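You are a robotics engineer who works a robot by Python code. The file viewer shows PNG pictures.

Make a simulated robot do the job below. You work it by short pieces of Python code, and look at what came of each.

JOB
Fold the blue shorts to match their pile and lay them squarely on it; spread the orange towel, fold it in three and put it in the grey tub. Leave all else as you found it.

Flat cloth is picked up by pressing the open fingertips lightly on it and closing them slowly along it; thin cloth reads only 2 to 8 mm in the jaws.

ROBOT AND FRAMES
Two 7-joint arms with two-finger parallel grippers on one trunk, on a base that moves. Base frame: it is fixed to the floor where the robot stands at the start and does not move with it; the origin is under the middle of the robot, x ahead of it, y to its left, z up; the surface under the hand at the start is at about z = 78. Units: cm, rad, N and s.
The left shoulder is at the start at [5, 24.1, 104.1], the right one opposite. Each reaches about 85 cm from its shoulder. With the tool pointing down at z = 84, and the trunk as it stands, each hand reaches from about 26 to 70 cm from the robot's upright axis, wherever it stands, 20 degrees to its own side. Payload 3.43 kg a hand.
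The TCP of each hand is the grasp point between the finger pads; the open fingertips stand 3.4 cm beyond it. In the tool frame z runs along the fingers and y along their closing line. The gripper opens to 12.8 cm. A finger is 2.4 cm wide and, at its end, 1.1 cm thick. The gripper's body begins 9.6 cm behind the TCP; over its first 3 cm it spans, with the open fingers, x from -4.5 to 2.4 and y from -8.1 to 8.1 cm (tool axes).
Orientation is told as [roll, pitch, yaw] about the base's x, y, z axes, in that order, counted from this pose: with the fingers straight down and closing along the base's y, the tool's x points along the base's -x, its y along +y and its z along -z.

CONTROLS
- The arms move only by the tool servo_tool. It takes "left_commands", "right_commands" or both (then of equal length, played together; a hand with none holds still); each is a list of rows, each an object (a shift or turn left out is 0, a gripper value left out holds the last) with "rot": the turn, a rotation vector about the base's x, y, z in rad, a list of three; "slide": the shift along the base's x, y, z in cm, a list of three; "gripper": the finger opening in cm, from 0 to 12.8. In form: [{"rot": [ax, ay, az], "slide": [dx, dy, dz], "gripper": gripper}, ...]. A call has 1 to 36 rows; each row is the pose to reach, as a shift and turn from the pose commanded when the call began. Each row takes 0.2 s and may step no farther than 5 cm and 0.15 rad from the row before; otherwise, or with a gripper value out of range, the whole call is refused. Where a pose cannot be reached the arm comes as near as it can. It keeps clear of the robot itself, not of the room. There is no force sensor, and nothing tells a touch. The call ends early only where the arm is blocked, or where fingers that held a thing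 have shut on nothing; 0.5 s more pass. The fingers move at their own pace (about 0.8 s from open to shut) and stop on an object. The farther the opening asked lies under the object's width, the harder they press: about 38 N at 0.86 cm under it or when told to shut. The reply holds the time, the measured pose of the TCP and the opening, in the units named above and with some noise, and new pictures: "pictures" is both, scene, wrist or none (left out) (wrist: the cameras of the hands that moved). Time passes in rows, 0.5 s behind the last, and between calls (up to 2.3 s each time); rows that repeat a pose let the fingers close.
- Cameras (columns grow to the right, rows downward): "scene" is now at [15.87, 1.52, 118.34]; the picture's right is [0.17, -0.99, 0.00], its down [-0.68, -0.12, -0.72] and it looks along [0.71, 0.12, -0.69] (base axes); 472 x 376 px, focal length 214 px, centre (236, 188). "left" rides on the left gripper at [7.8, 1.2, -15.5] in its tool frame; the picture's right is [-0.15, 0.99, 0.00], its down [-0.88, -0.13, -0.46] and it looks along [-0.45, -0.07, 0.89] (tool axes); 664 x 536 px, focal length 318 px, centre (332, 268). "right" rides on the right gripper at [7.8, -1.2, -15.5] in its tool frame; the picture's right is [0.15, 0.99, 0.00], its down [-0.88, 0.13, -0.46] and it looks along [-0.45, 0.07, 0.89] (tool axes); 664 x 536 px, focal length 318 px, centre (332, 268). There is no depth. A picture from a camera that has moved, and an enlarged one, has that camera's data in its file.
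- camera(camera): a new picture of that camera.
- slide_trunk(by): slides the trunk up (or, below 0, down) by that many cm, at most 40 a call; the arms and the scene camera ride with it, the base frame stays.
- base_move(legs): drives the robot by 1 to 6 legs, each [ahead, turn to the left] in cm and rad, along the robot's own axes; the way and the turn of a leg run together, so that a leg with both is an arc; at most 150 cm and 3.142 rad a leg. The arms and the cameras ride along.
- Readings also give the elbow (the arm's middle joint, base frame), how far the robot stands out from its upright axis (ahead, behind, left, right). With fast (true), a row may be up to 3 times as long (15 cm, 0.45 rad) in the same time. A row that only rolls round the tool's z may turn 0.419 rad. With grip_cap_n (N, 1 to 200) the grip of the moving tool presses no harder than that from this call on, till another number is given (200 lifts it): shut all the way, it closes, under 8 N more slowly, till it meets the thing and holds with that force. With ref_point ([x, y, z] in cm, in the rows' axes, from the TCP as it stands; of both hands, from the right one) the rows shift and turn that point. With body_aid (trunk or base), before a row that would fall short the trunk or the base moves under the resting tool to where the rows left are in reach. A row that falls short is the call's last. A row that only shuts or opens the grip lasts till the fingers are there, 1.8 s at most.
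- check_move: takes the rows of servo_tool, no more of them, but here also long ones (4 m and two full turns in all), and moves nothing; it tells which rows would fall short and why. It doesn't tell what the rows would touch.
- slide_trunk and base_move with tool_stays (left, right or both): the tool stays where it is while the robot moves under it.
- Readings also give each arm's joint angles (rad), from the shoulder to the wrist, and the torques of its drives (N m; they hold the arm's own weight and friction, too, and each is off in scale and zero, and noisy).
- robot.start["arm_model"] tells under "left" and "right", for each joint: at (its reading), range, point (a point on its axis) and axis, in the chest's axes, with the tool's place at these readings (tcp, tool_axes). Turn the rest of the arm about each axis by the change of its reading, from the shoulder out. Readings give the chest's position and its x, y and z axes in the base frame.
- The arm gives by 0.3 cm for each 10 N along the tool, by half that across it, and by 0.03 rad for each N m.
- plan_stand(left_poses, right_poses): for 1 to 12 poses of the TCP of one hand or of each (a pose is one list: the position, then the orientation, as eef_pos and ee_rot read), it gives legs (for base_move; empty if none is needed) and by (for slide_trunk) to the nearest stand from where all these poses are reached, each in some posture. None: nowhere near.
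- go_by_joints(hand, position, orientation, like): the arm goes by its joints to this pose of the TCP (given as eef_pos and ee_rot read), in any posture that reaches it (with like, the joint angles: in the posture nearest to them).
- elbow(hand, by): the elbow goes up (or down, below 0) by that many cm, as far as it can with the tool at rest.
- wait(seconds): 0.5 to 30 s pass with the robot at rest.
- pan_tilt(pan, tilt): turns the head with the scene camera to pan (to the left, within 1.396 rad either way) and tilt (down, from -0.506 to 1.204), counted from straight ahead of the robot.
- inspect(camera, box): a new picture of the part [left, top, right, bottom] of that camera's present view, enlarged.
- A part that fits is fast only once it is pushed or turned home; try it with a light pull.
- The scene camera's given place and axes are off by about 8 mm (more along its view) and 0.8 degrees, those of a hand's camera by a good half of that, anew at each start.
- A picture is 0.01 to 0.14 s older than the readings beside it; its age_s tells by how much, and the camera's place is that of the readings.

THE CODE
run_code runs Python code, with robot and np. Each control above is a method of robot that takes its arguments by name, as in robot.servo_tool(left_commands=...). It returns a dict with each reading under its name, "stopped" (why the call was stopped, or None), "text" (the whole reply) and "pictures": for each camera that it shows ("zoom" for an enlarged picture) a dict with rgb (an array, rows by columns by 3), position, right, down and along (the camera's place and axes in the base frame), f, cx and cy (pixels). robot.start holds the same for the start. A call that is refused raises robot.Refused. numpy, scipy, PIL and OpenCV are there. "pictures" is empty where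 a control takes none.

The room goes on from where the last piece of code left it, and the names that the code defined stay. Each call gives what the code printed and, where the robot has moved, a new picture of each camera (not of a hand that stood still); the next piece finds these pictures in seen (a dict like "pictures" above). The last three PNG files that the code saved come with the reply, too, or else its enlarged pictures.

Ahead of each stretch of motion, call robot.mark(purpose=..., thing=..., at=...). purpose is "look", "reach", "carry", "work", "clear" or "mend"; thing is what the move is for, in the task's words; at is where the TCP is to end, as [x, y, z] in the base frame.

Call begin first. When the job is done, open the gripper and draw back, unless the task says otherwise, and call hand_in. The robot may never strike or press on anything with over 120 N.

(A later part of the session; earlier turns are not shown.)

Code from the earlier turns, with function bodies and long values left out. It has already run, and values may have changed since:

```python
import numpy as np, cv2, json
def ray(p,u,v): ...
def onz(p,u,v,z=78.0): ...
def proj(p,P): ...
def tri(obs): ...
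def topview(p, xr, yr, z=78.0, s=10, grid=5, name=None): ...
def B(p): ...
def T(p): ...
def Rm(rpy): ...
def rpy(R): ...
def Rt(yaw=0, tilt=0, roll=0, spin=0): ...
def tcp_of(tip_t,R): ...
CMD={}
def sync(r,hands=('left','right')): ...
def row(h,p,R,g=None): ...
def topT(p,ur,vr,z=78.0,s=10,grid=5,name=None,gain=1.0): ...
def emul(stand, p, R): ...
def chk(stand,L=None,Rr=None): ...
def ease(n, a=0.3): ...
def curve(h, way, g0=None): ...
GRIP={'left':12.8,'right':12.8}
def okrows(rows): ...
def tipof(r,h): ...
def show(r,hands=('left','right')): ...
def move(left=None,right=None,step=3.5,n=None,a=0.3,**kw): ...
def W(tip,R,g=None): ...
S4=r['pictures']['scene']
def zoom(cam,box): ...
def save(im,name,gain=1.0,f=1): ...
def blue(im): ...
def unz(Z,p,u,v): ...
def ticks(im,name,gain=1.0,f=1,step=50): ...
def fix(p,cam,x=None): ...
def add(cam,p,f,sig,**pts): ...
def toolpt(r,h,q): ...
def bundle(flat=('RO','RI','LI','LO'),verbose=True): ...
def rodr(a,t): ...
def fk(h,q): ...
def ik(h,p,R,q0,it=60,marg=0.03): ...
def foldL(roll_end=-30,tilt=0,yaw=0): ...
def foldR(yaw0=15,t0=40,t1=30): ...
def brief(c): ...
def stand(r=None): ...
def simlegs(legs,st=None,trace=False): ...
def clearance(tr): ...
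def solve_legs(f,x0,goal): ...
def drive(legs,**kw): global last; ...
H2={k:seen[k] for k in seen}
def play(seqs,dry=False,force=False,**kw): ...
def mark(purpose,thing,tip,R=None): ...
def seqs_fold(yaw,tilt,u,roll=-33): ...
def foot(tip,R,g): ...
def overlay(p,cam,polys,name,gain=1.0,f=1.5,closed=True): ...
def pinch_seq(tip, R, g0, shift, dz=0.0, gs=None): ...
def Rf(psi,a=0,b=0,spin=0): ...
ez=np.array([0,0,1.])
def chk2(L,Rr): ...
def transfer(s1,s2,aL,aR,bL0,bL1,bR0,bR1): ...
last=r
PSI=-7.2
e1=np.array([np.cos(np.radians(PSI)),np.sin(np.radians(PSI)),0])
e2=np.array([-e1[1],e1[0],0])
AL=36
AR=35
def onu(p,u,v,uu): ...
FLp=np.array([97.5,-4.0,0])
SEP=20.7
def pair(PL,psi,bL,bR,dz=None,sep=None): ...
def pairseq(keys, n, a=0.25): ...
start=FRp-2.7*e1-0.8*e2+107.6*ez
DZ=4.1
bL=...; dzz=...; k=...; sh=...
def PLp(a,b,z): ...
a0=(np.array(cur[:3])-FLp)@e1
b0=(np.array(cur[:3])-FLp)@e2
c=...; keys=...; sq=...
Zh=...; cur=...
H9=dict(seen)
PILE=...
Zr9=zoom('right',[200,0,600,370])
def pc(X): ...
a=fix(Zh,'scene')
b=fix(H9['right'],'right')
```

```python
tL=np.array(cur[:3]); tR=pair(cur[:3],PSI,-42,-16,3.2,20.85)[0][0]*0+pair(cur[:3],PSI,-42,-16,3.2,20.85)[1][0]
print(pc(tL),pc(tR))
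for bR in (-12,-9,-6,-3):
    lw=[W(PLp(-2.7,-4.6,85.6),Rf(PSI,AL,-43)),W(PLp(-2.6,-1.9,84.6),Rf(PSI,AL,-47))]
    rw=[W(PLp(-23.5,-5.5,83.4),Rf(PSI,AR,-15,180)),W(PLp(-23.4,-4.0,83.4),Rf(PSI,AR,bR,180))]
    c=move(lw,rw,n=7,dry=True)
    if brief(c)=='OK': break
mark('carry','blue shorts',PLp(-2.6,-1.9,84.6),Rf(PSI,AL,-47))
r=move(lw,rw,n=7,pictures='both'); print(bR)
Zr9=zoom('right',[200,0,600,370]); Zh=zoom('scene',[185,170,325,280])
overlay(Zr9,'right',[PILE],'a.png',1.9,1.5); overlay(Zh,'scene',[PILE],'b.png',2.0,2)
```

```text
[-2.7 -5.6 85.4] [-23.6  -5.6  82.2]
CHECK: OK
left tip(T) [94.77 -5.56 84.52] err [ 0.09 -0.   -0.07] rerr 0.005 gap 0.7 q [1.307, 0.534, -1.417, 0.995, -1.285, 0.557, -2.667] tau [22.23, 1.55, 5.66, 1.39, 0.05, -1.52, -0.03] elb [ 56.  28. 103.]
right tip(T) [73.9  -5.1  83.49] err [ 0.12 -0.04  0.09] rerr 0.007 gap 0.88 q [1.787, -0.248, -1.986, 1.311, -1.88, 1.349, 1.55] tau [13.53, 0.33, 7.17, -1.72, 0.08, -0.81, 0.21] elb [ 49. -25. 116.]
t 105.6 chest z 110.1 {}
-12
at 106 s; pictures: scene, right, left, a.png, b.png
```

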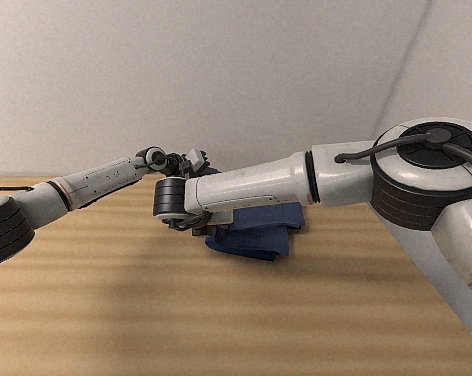

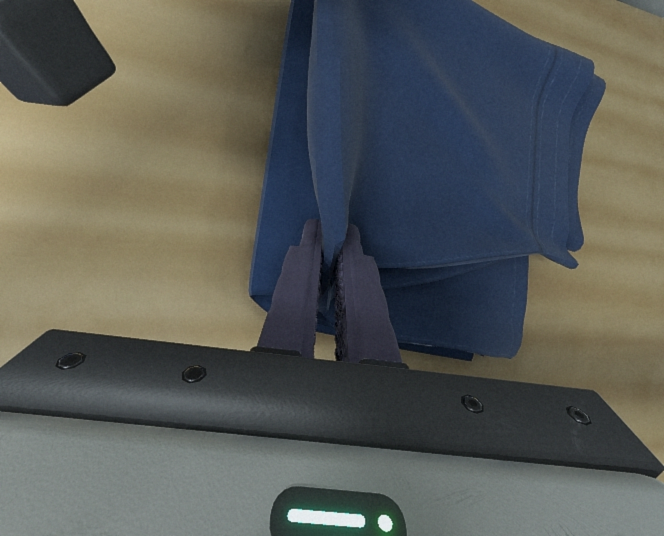

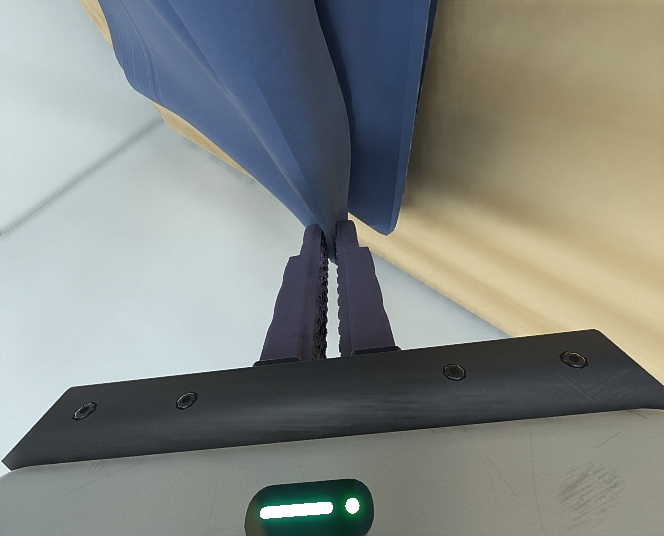

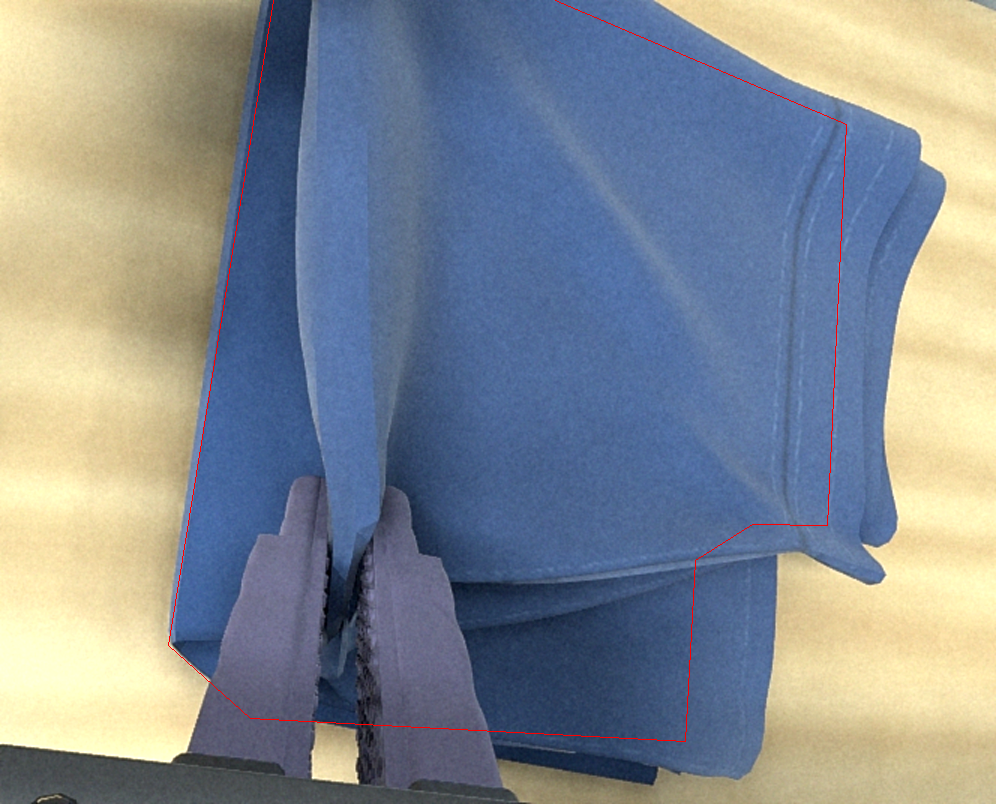

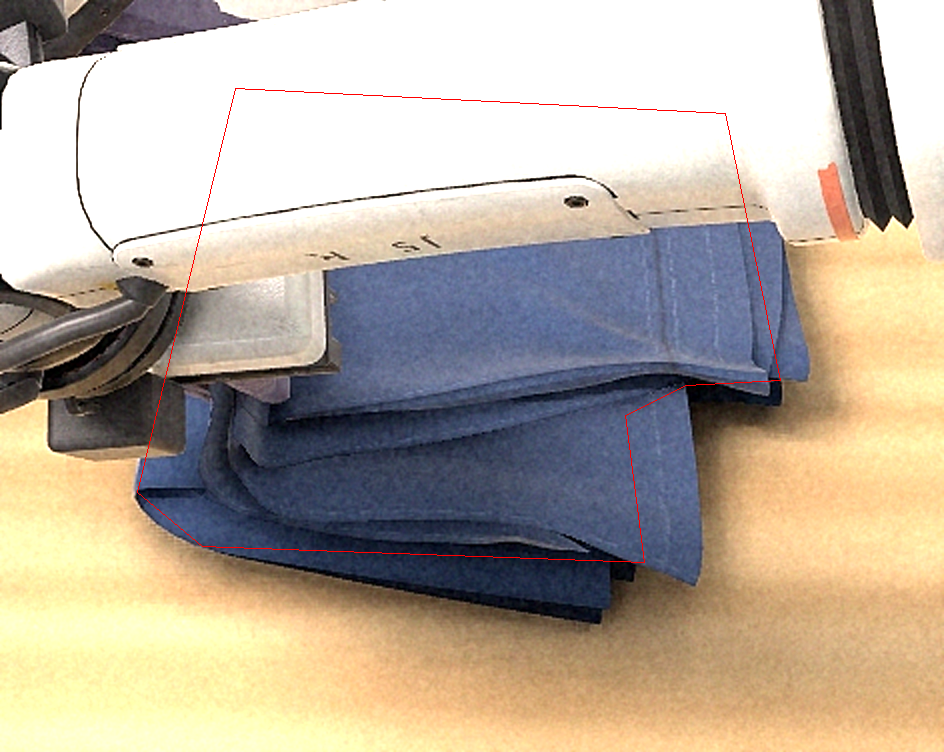

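```python
Rr_=Rf(PSI,AR,-12,180)
sR=[(tcp_of(PLp(-23.4,-4.0,83.6),Rr_),Rr_,2.0),(tcp_of(PLp(-23.4,-3.8,83.8),Rr_),Rr_,3.2),(tcp_of(PLp(-23.6,-3.6,84.0),Rr_),Rr_,3.6)]
sL=[(tcp_of(PLp(-2.6,b_,z_),Rf(PSI,AL,-47)),Rf(PSI,AL,-47),None) for b_,z_ in [(-1.9,84.55),(-1.8,84.4),(-1.6,84.2)]]
for s in (0.08,0.25,0.5,0.75,0.92,1):
    Rr2=Rf(PSI,AR,-12+6*s,180)
    sR.append((tcp_of(PLp(-23.6-8*s,-3.6+0.8*s,84+7*s),Rr2),Rr2,3.6))
    sL.append((tcp_of(PLp(-2.6,-1.6+0.9*s,84.2-1.2*s),Rf(PSI,AL,-47)),Rf(PSI,AL,-47),None))
mark('clear','blue shorts',PLp(-31.6,-2.8,91),Rr2)
r=play({'left':sL,'right':sR},pictures='both')
Zr9=zoom('right',[150,0,600,330]); overlay(Zr9,'right',[PILE],'a.png',1.9,1.5)
```

```text
left tip(T) [94.98 -4.41 83.07] err [ 0.15 -0.05  0.07] rerr 0.004 gap 0.72 q [1.265, 0.538, -1.382, 0.965, -1.253, 0.559, -2.745] tau [19.86, 1.97, 5.03, 1.19, -0.05, -1.01, -0.05] elb [ 55.  28. 102.]
right tip(T) [65.83 -2.82 91.01] err [0.02 0.   0.01] rerr 0.004 gap 3.58 q [1.958, -0.154, -1.798, 1.655, -1.798, 1.471, 1.768] tau [13.3, 1.92, 7.31, -3.8, -0.32, 0.17, 0.01] elb [ 48. -27. 121.]
t 108.0 chest z 110.1 {}
at 108 s; pictures: scene, right, left, a.png
```

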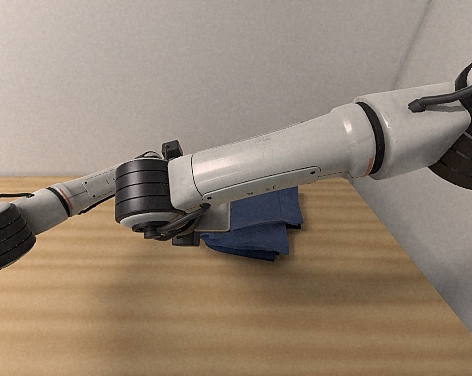

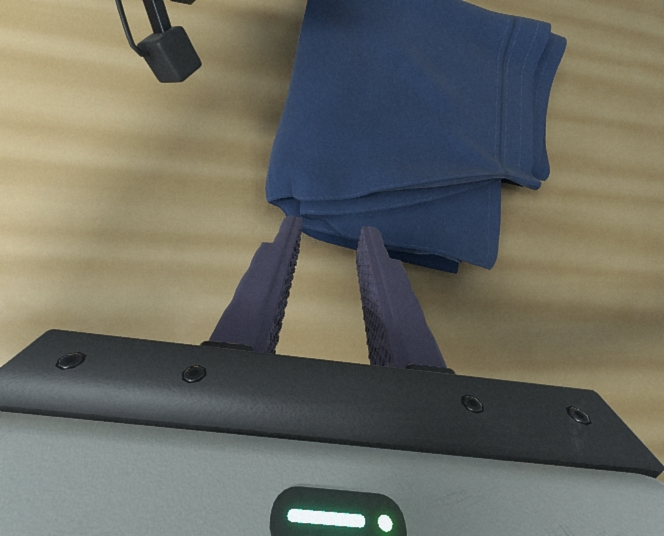

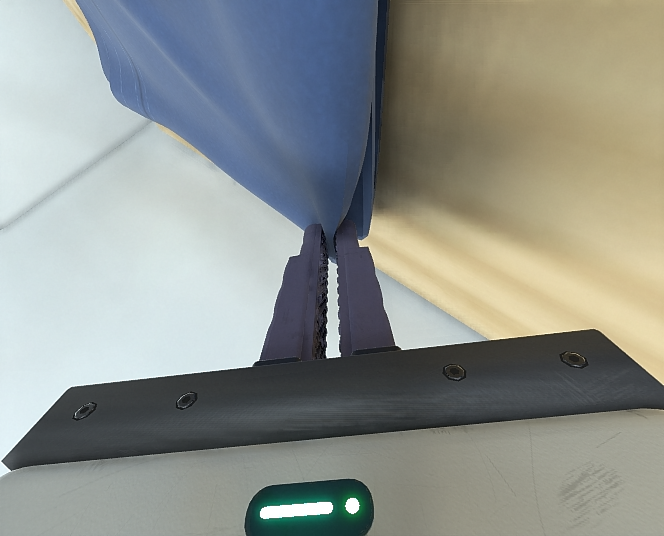

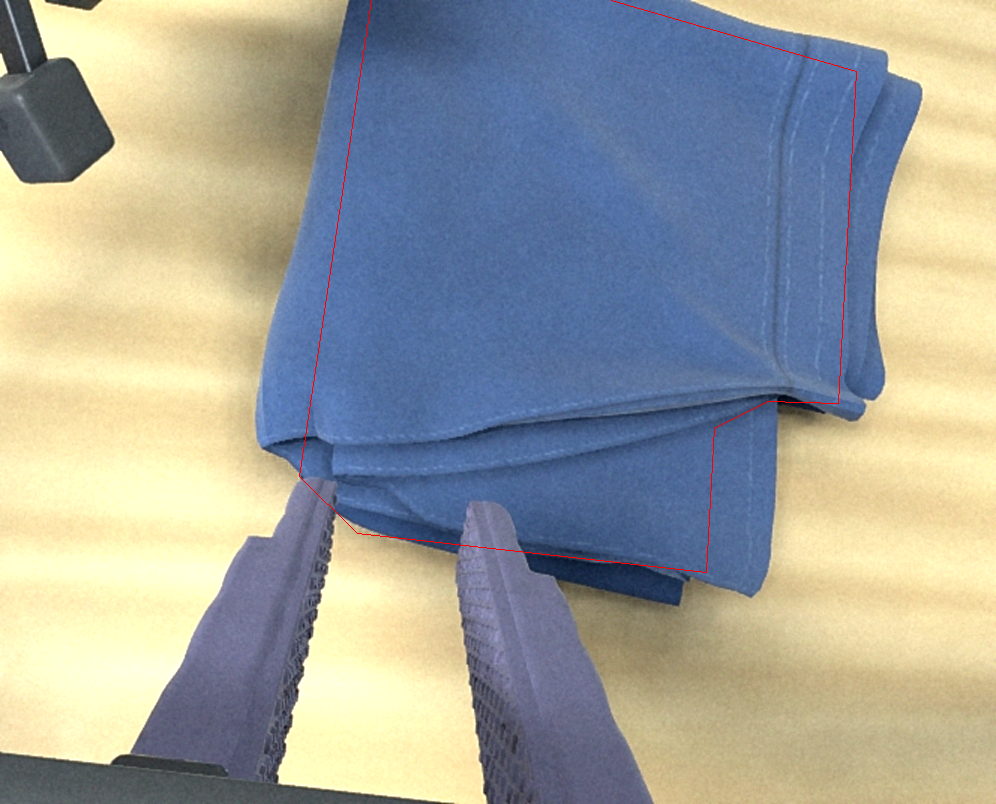

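```python
Rl=Rf(PSI,AL,-47); p0=np.array(PLp(-2.6,-0.7,83.0)); back=-T(Rl[:,2]); yv=T(Rl[:,1])
up=-yv if yv[2]<0 else yv
sL=[(tcp_of(p0+0.3*up,Rl),Rl,1.8),(tcp_of(p0+0.7*up,Rl),Rl,2.6),(tcp_of(p0+0.9*up+0.3*back,Rl),Rl,2.6),(tcp_of(p0+0.9*up+1.3*back+[0,0.2,0],Rl),Rl,2.6),(tcp_of(p0+0.7*up+3.2*back+[0,0.6,0],Rl),Rl,2.6)]
keep=dict(CMD); kg=dict(GRIP); CMD['left']=(sL[-1][0],Rl); GRIP['left']=2.6
fl,Ll=curve('left',[W(p0+10*back+[0,2,0],Rf(PSI,32,-42),3),W([74,18,98],Rf(10,20,-18),4),W([63,32,103],Rf(25,8,0),5)])
CMD.update(keep); GRIP.update(kg)
fr,Lr=curve('right',[W([62,-14,98],Rf(25,22,-3,180),4),W([55,-36,103],Rf(70,8,0,180),5)])
n=17; t=np.arange(1,n+1)/n; sl=np.where(t<0.7,t/0.85,1-(1-t)**2/(0.6*0.85))
sL+= [fl(s) for s in sl]; sR=[fr(s) for s in ease(len(sL),0.25)]
print(okrows([row('left',p,R) for p,R,g in sL]),okrows([row('right',p,R) for p,R,g in sR]))
mark('clear','blue shorts',[63,32,103],Rf(25,8,0))
r=play({'left':sL,'right':sR},pictures='both')
Zh=zoom('scene',[185,165,325,275]); overlay(Zh,'scene',[PILE],'b.png',2.0,2)
topT(fix(Zh,'scene'),(58,104),(-40,6),z=81.5,s=17,name='c.png',gain=2)
```

```text
True True
left tip(T) [ 63.06  31.94 103.  ] err [ 0.05 -0.05  0.  ] rerr 0.006 gap 5.02 q [2.143, 1.346, -1.566, 1.841, -1.414, 2.012, -2.032] tau [9.71, -4.11, 5.29, -0.86, -0.06, 0.04, -0.02] elb [ 39.  46. 115.]
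right tip(T) [ 55.06 -36.01 103.02] err [ 0.07 -0.01  0.02] rerr 0.005 gap 4.88 q [1.995, 0.986, -1.464, 1.798, -1.15, 1.836, -0.464] tau [11.94, -2.54, 7.15, -2.29, 0.2, -0.36, 0.0] elb [ 32. -57. 118.]
t 113.5 chest z 109.95 {}
at 114 s; pictures: scene, right, left, b.png, c.png
```

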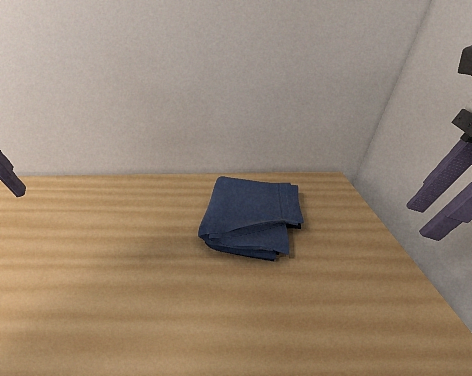

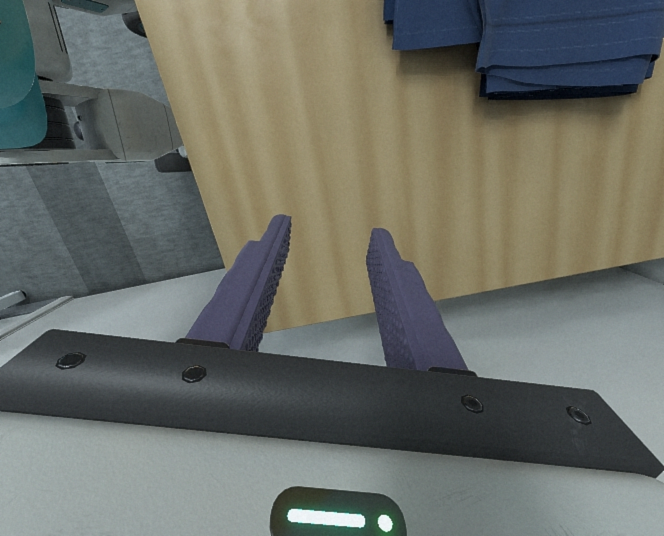

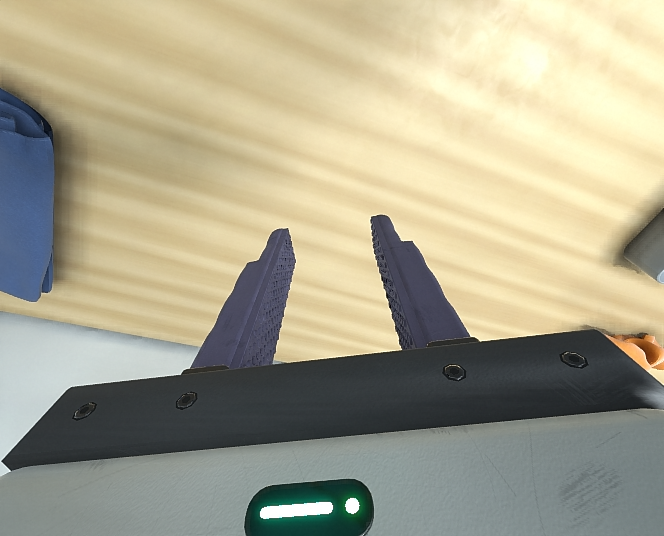

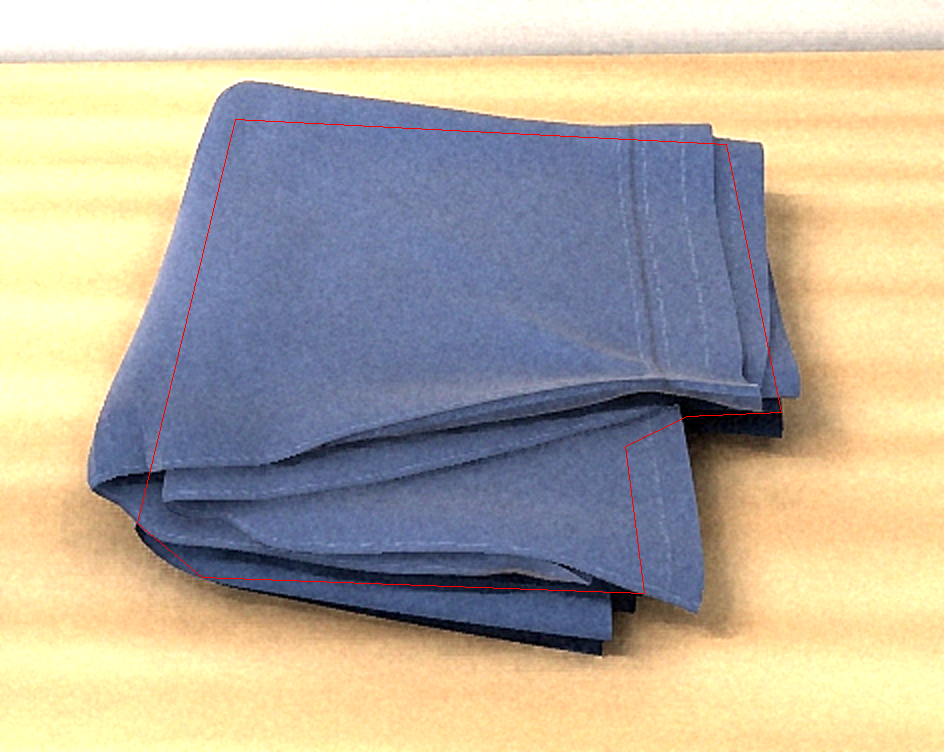

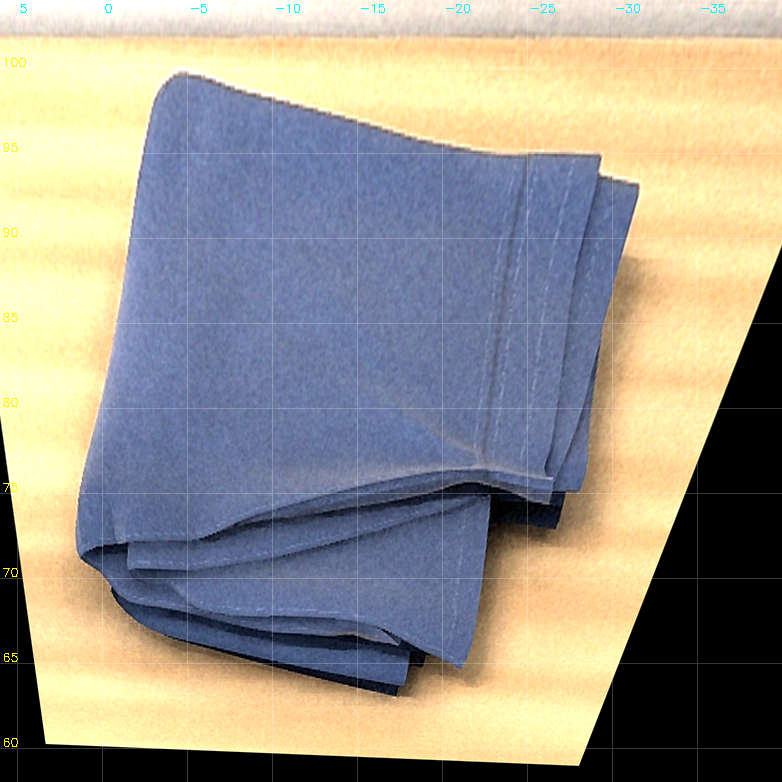

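```python
H10=dict(seen)
print(last['stands out'],np.round(T(last['right_elbow']),1),stand())
save(zoom('right',[0,200,300,350]),'a.png',1.5,1.2)
for (u,v) in [(75,297),(150,285),(222,268)]: print([np.round(T(onz(fix(H10['right'],'right'),u,v,z)),1).tolist() for z in (0,8)])
# room corner line from two scene views
def vline(p,u,v):
    o,d=ray(fix(p,'scene'),u,v); return T(o)[:2],T(d)[:2]
o1,d1=vline(H10['scene'],400,65); o2,d2=vline(S4,418,15)
s=np.linalg.solve(np.array([d1,-d2]).T,o2-o1); print('corner',o1+s[0]*d1, 'at u=107:',o1+d1*(107-o1[0])/d1[0])
# tub from the earlier left-hand picture
q=fix(H2['left'],'left')
for nm,(u,v) in dict(nearR=(432,146),farR=(415,321),farL=(660,316)).items(): print(nm,[np.round(T(onz(q,u,v,z)),1).tolist() for z in (84,85,86,87)])
q=fix(H2['scene'],'scene')
for nm,(u,v) in dict(farR=(79,195),farRbase=(90,217)).items(): print(nm,[np.round(T(onz(q,u,v,z)),1).tolist() for z in (78,84,85,86,87)])
```

```text
[48.0, 28.0, 60.0, 55.0] [ 32.1 -56.6 117.9] [17.9496257  -4.55449636 -9.16732472]
[[-58.9, -63.8, 0.0], [-51.4, -61.7, 8.0]]
[[-26.4, -65.2, 0.0], [-21.0, -63.0, 8.0]]
[[4.8, -64.3, 0.0], [8.2, -62.1, 8.0]]
corner [24.68433048  0.60091863] at u=107: [107.         -60.91576007]
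nearR [[41.4, 81.9, 84.0], [41.3, 81.6, 85.0], [41.1, 81.3, 86.0], [41.0, 81.0, 87.0]]
farR [[66.6, 82.4, 84.0], [65.8, 82.1, 85.0], [65.1, 81.7, 86.0], [64.3, 81.4, 87.0]]
farL [[66.5, 119.6, 84.0], [65.8, 118.3, 85.0], [65.0, 117.1, 86.0], [64.3, 115.8, 87.0]]
farR [[72.6, 92.4, 78.0], [67.0, 84.1, 84.0], [66.1, 82.7, 85.0], [65.2, 81.3, 86.0], [64.3, 79.9, 87.0]]
farRbase [[65.4, 82.0, 78.0], [60.8, 75.2, 84.0], [60.1, 74.0, 85.0], [59.3, 72.9, 86.0], [58.6, 71.8, 87.0]]
at 114 s; pictures: a.png
```

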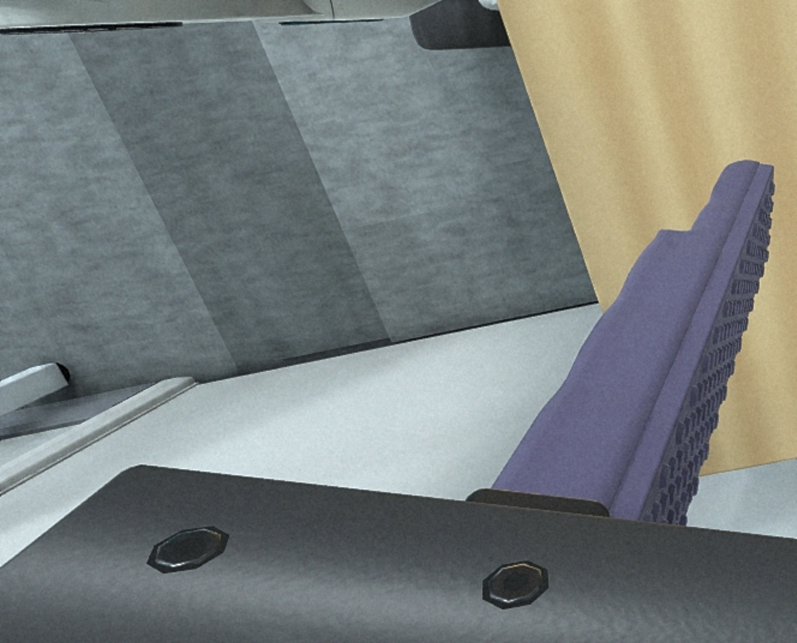

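```python
legs=solve_legs(lambda x:[[-10,0.2],[0,x[0]],[x[1],0],[13,x[2]],[3,0]],[1.5,60,-1.5],(18.5,70,0))
tr=simlegs(legs,trace=True); h=np.radians(tr[:,2]); print('elbow v min',(tr[:,1]+22.3*np.sin(h)-55*np.cos(h)).min(),(tr[:,1]+22.3*np.sin(h)-55*np.cos(h))[:80:10].round(1))
mark('reach','orange towel',[86,88,90])
r=drive(legs)
r=robot.pan_tilt(pan=0.1,tilt=0.72); last=r; S11=r['pictures']['scene']
```

```text
[[-10.0, 0.2], [0.0, 1.5415], [65.65, 0.0], [13.0, -1.5815], [3.0, 0.0]] [18.5 70.  -0. ] min clearance 5.1
elbow v min -62.298594353348335 [-62.3 -61.2 -60.1 -59.  -57.  -43.2 -23.5  -1. ]
stopped None stand [18.22 69.25 -0.11] t 126.2
at 127 s; pictures: scene, right, left
```

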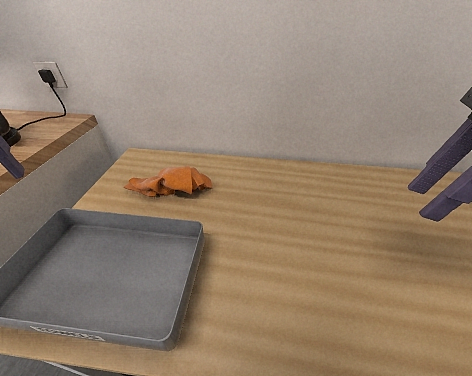

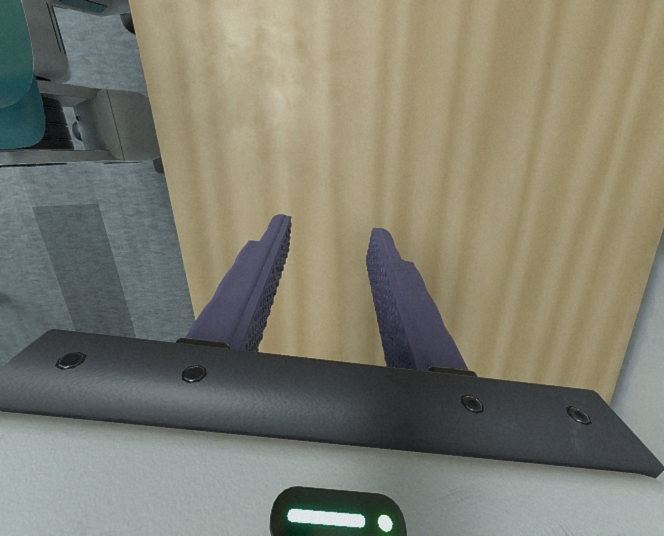

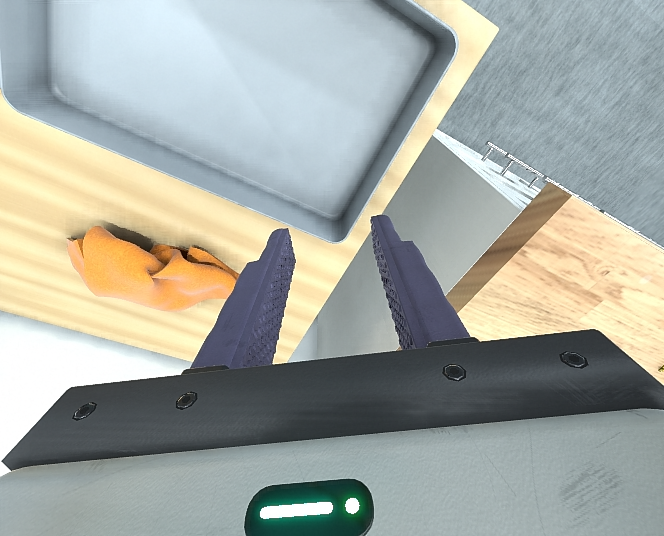

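```python
H11=dict(seen)
Zt=zoom('scene',[118,145,220,220]); Zt2=zoom('left',[55,190,265,340])
save(Zt,'a.png',1.6,2); save(Zt2,'b.png',0.95,1.5)
topT(fix(H11['left'],'left'),(35,105),(70,128),z=80,s=12,name='c.png')
```

```text
at 127 s; pictures: a.png, b.png, c.png
```

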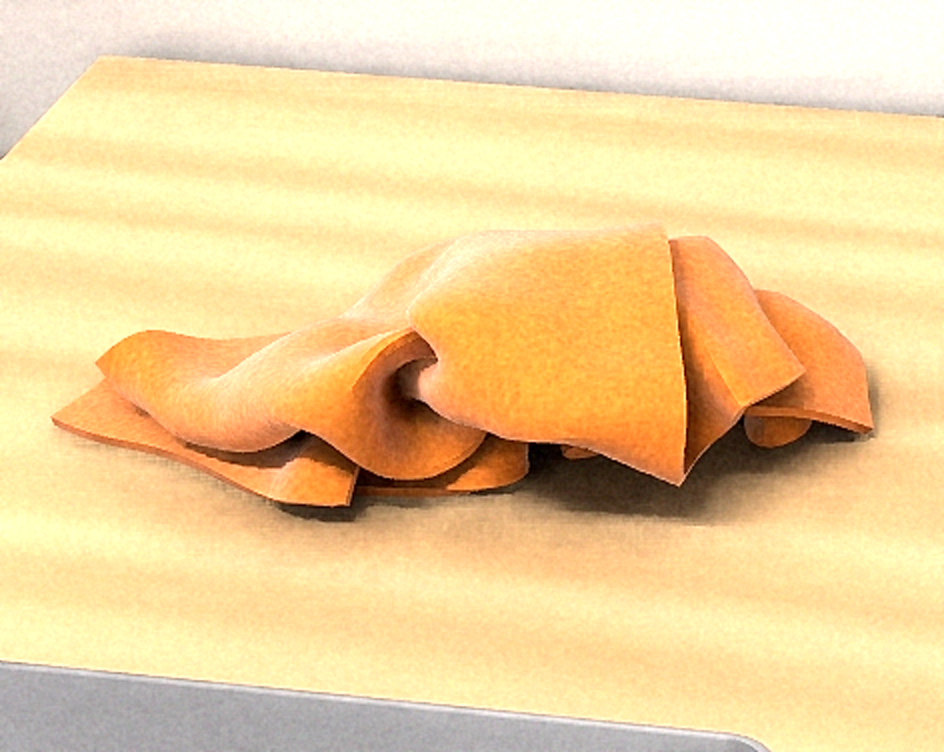

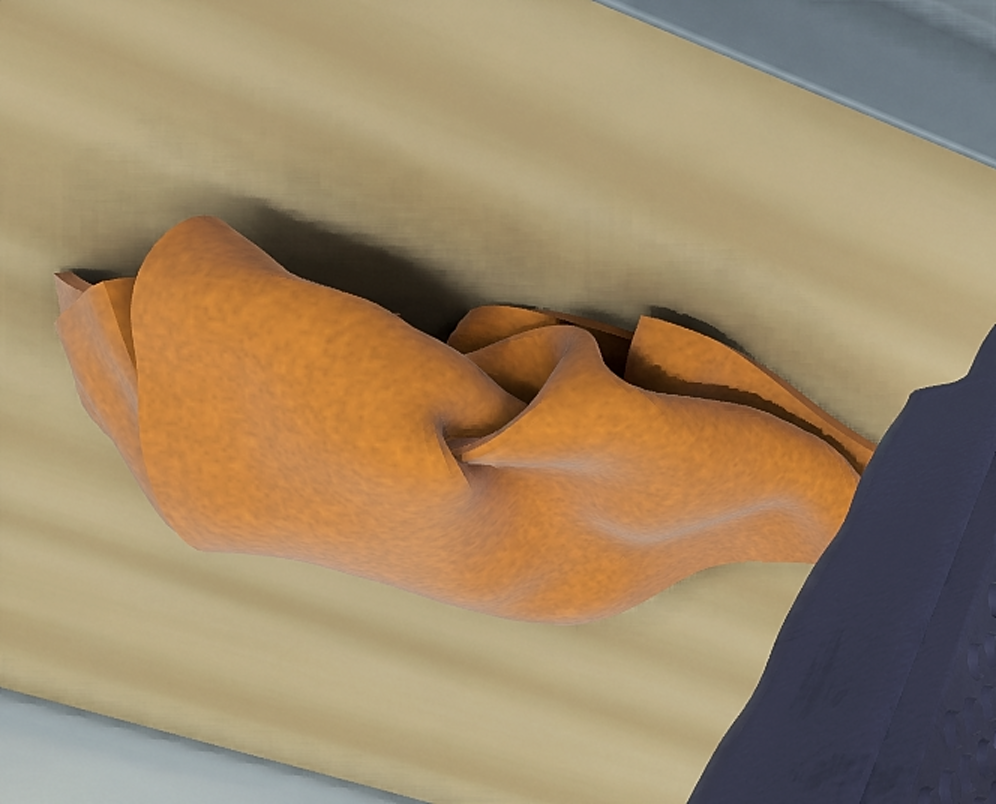

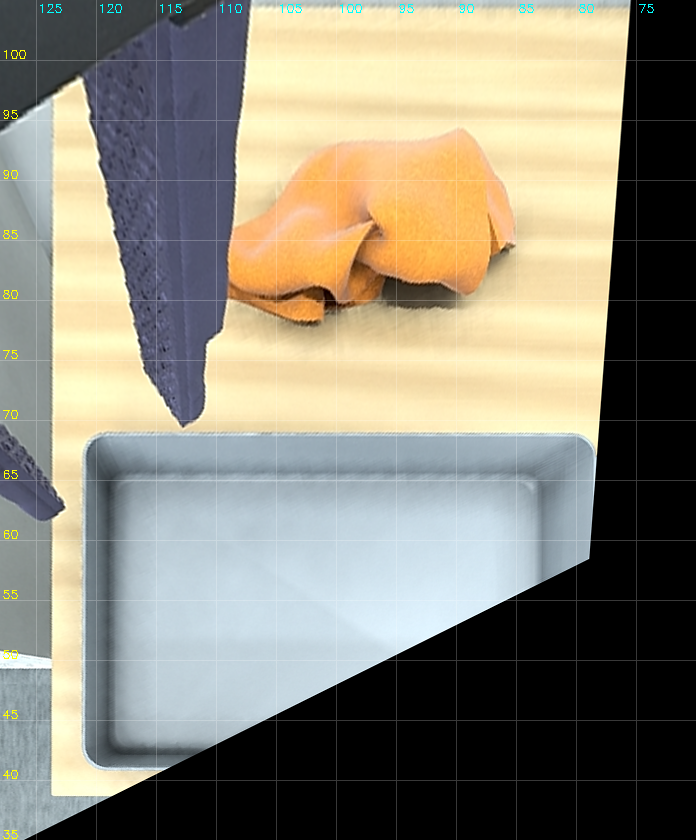

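```python
Zt3=zoom('scene',[172,160,222,200]); Zt4=zoom('scene',[118,168,168,208]); Zt5=zoom('left',[58,215,128,295])
save(Zt3,'a.png',1.5,2); save(Zt4,'b.png',1.5,2); save(Zt5,'c.png',1.0,1.4)
print(Zt3['f'],Zt5['f'])
```

```text
2007.2 2133.6
at 127 s; pictures: a.png, b.png, c.png
```

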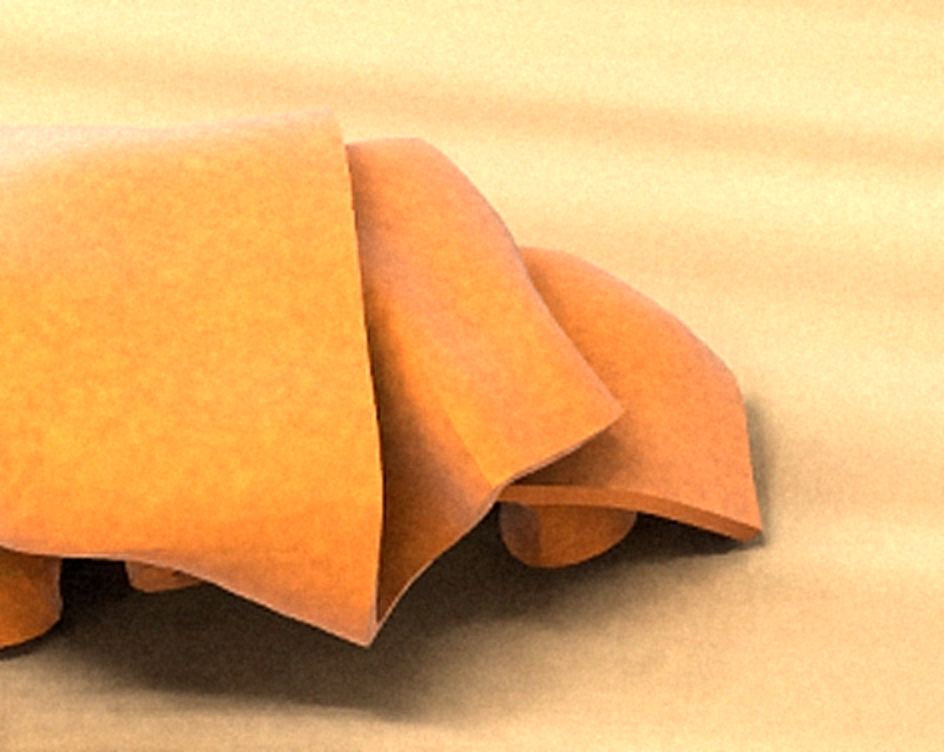

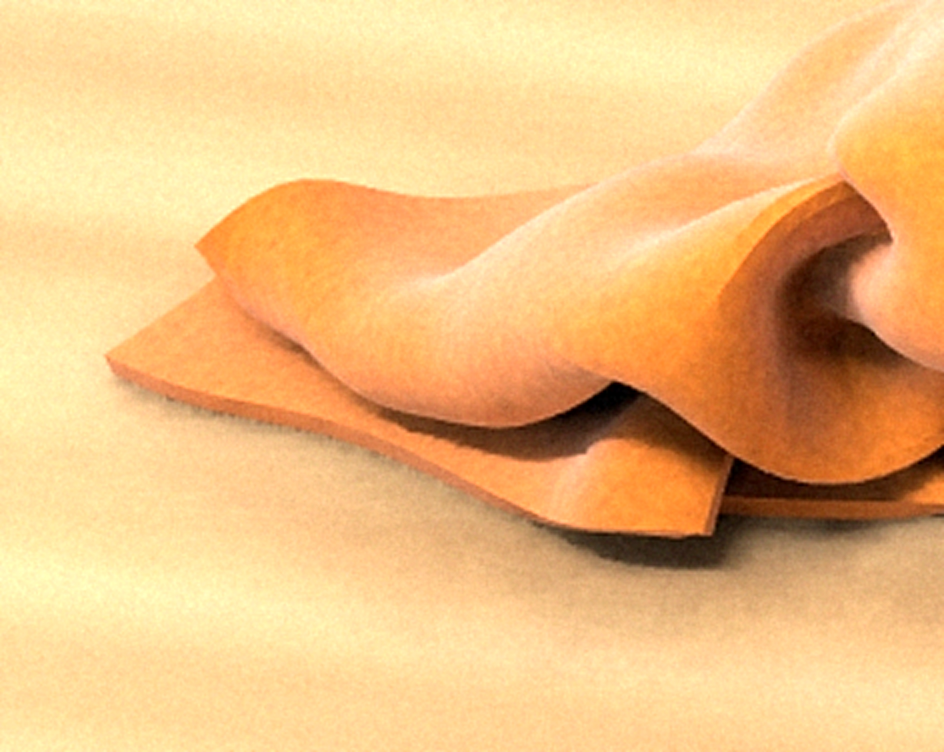

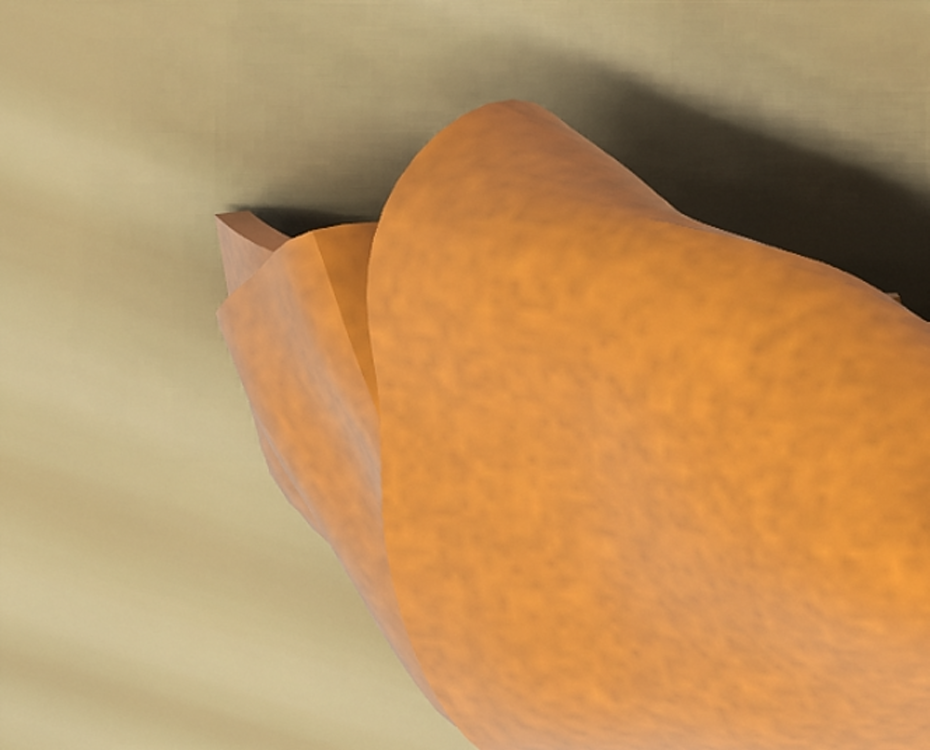

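```python
a=fix(Zt4,'scene'); print('C3',np.round(T(onz(a,108/2,360/2,78.4)),1),'C4',np.round(T(onz(a,710/2,533/2,79)),1))
X,e=tri([(fix(Zt3,'scene'),760/2,535/2),(fix(Zt5,'left'),217/1.4,213/1.4)]); print('C1',np.round(T(X),1),e)
X,e=tri([(fix(Zt3,'scene'),622/2,412/2),(fix(Zt5,'left'),218/1.4,313/1.4)]); print('C2',np.round(T(X),1),e)
X,e=tri([(a,710/2,533/2),(fix(Zt2,'left'),640/1.5,317/1.5)]); print('C4',np.round(T(X),1),e)
Rl=Rf(75,0,-12)
mark('reach','orange towel: a corner',[83,111,91],Rl)
r=move([W([83,111,91],Rl,9)],None,step=3.5,pictures='both')
H12=dict(seen); H12.update(r['pictures'])
```

```text
C3 [ 82.6 113.1  78.4] C4 [ 79.1 100.5  79. ]
C1 [86.2 84.  78. ] [array([ 0.3, -1.3]), array([ 1.3, -1.4])]
C2 [85.  85.9 81.5] [array([-0.3,  1.2]), array([-1.4,  2. ])]
C4 [ 79.6 100.8  78.6] [array([ 0.4, -1. ]), array([ 0.4, -0.5])]
left tip(T) [ 82.99 111.01  91.04] err [-0.03  0.02  0.03] rerr 0.004 gap 9.04 q [1.73, 0.714, -1.632, 0.78, -1.475, 1.478, -1.768] tau [19.6, -0.41, 4.35, -0.08, 0.17, -0.27, -0.09] elb [ 48. 112. 114.]
t 130.4 chest z 110.02 {}
at 130 s; pictures: scene, left
```

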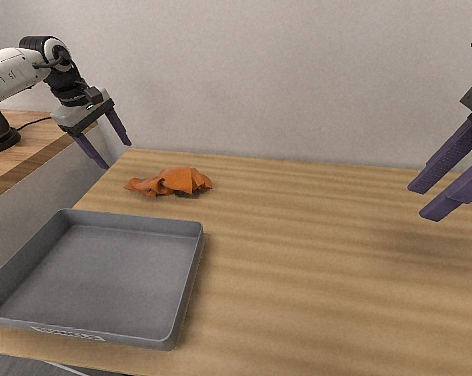

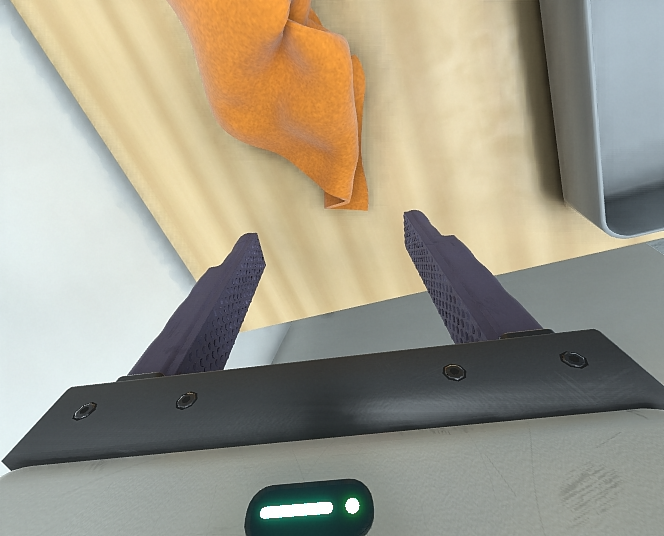

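```python
Zc=zoom('left',[270,110,410,230]); save(Zc,'a.png',1.1,1.4)
Zc2=zoom('left',[160,0,440,226]); topT(fix(Zc2,'left'),(74,96),(95,120),z=78.4,s=34,name='b.png',grid=2)
```

```text
at 130 s; pictures: a.png, b.png
```

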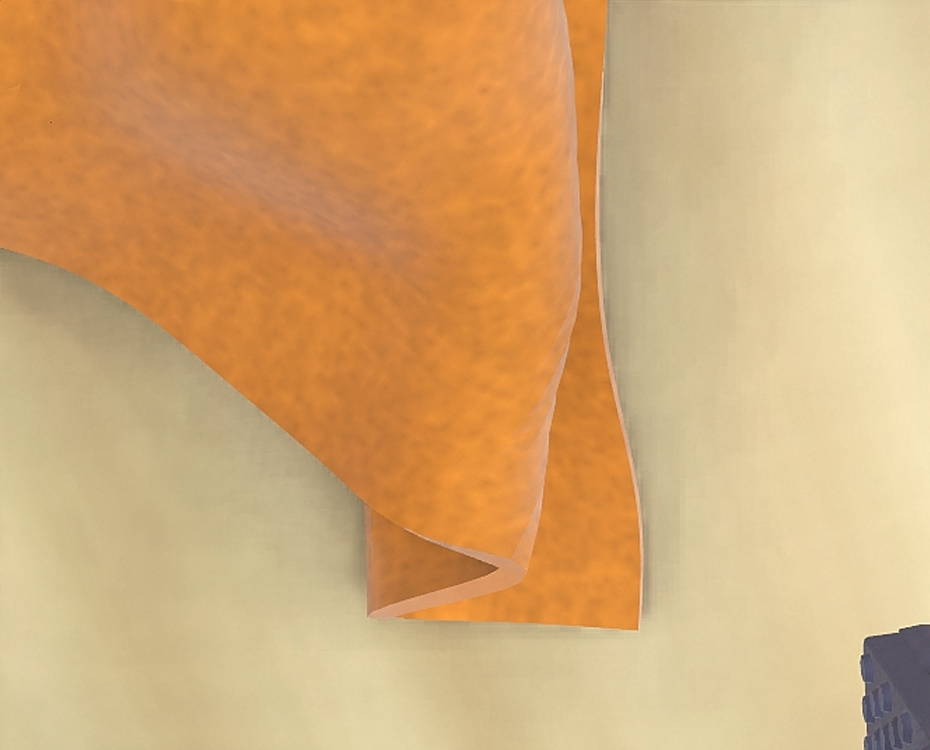

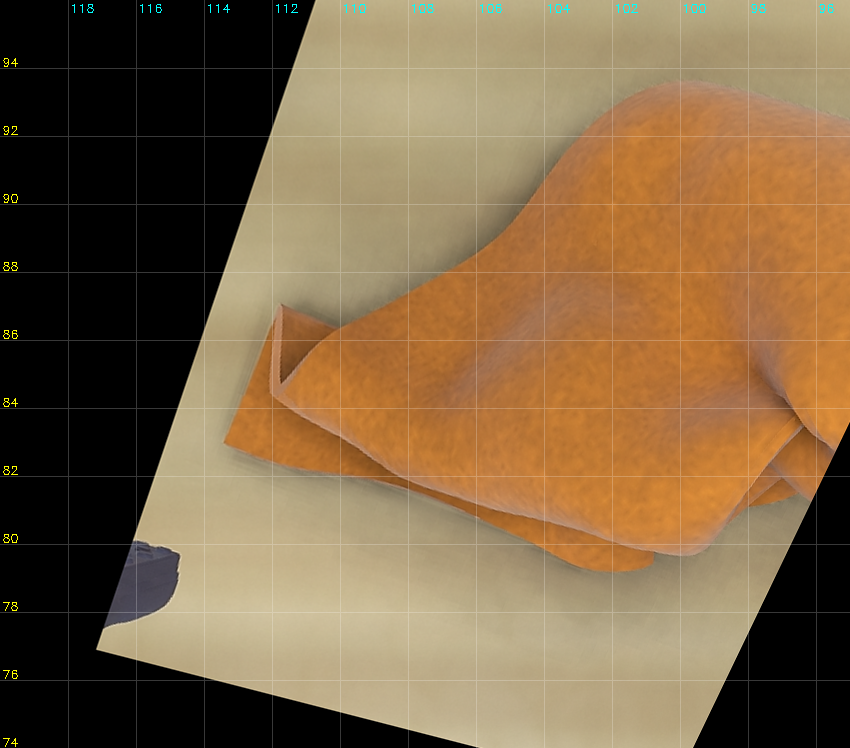

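```python
C3=np.array([83.0,113.4,0]); dd=np.array([-0.33,-0.944,0]); nn=np.array([0.944,-0.33,0])
Rl=Rf(-19.3,14,0,180)
g=C3+1.7*dd+1.6*nn
mark('reach','orange towel: a corner',g+78.3*ez,Rl)
lw=[W(g-2.6*nn+84.5*ez,Rf(-45,9,0,180),4.5),W(g-2.6*nn+80.2*ez,Rl,3.8),W(g-1.9*nn+78.95*ez,Rl,3.8),W(g+78.85*ez,Rl,3.8)]
r=move(lw,None,n=18,a=0.3,pictures='wrist')
save(zoom('left',[230,140,440,310]),'a.png',1.0,1.4)
```

```text
left tip(T) [ 83.91 111.2   78.82] err [-0.04 -0.06 -0.03] rerr 0.005 gap 3.74 q [1.525, 0.712, -1.686, 0.747, -1.407, 1.215, -0.325] tau [19.91, 0.72, 4.13, 0.04, 0.06, -0.45, -0.02] elb [ 48. 112. 108.]
t 134.4 chest z 109.89 {}
at 134 s; pictures: scene, left, a.png
```

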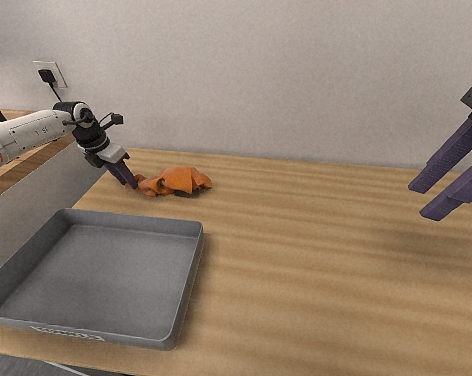

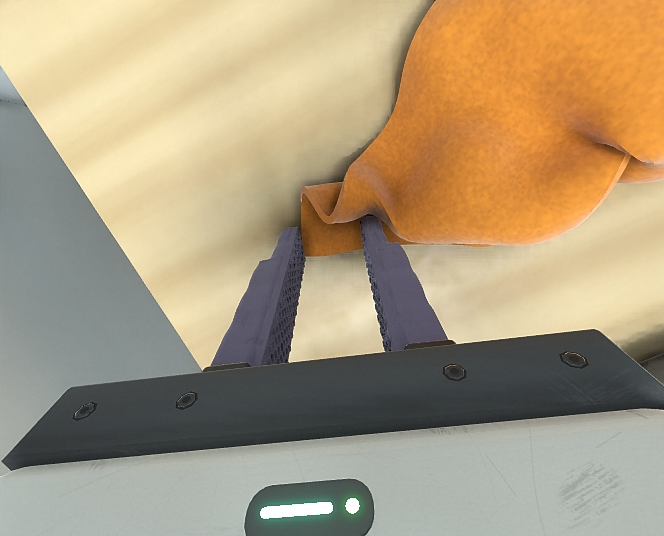

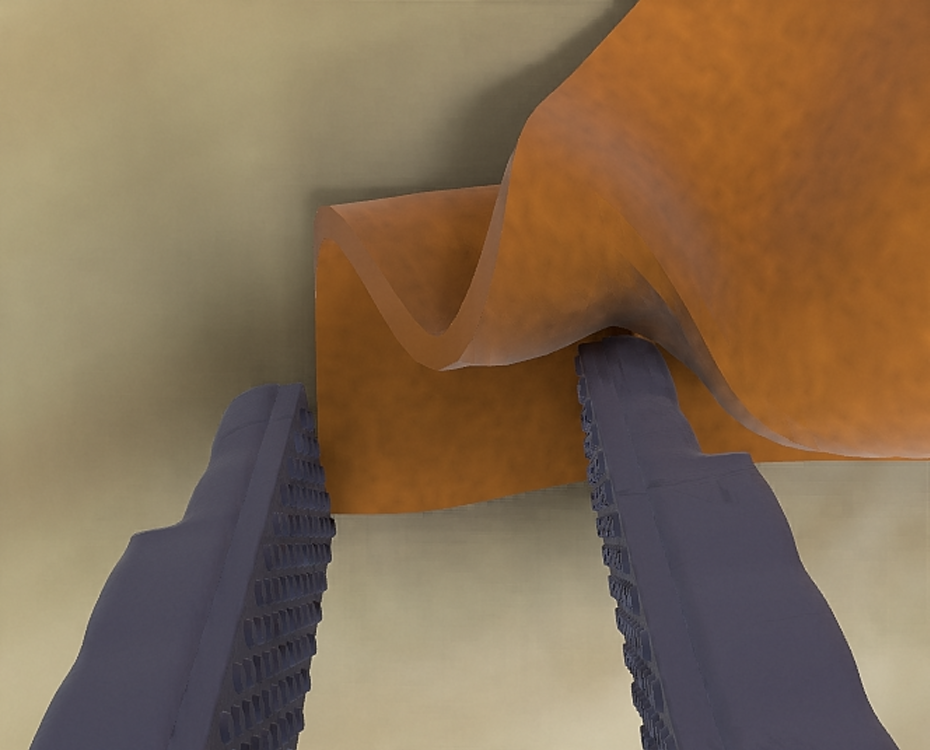

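```python
seq=[(tcp_of(g+z*ez,Rl),Rl,3.8) for z in (78.5,78.2,78.15)]+pinch_seq(g+78.15*ez,Rl,3.8,1.3*dd,gs=[3.3,2.8,2.3,1.8,1.2,0,0])
mark('reach','orange towel: a corner',g+1.3*dd+78.15*ez,Rl)
r=play({'left':seq},pictures='wrist')
save(zoom('left',[230,140,440,310]),'a.png',1.0,1.4)
```

```text
left tip(T) [ 83.56 110.09  78.48] err [0.03 0.03 0.33] rerr 0.006 gap 0.36 q [1.525, 0.731, -1.695, 0.824, -1.429, 1.197, -0.262] tau [16.67, 0.16, 3.09, 0.79, 0.42, 0.06, -0.01] elb [ 48. 113. 108.]
t 136.6 chest z 109.89 {}
at 137 s; pictures: scene, left, a.png
```

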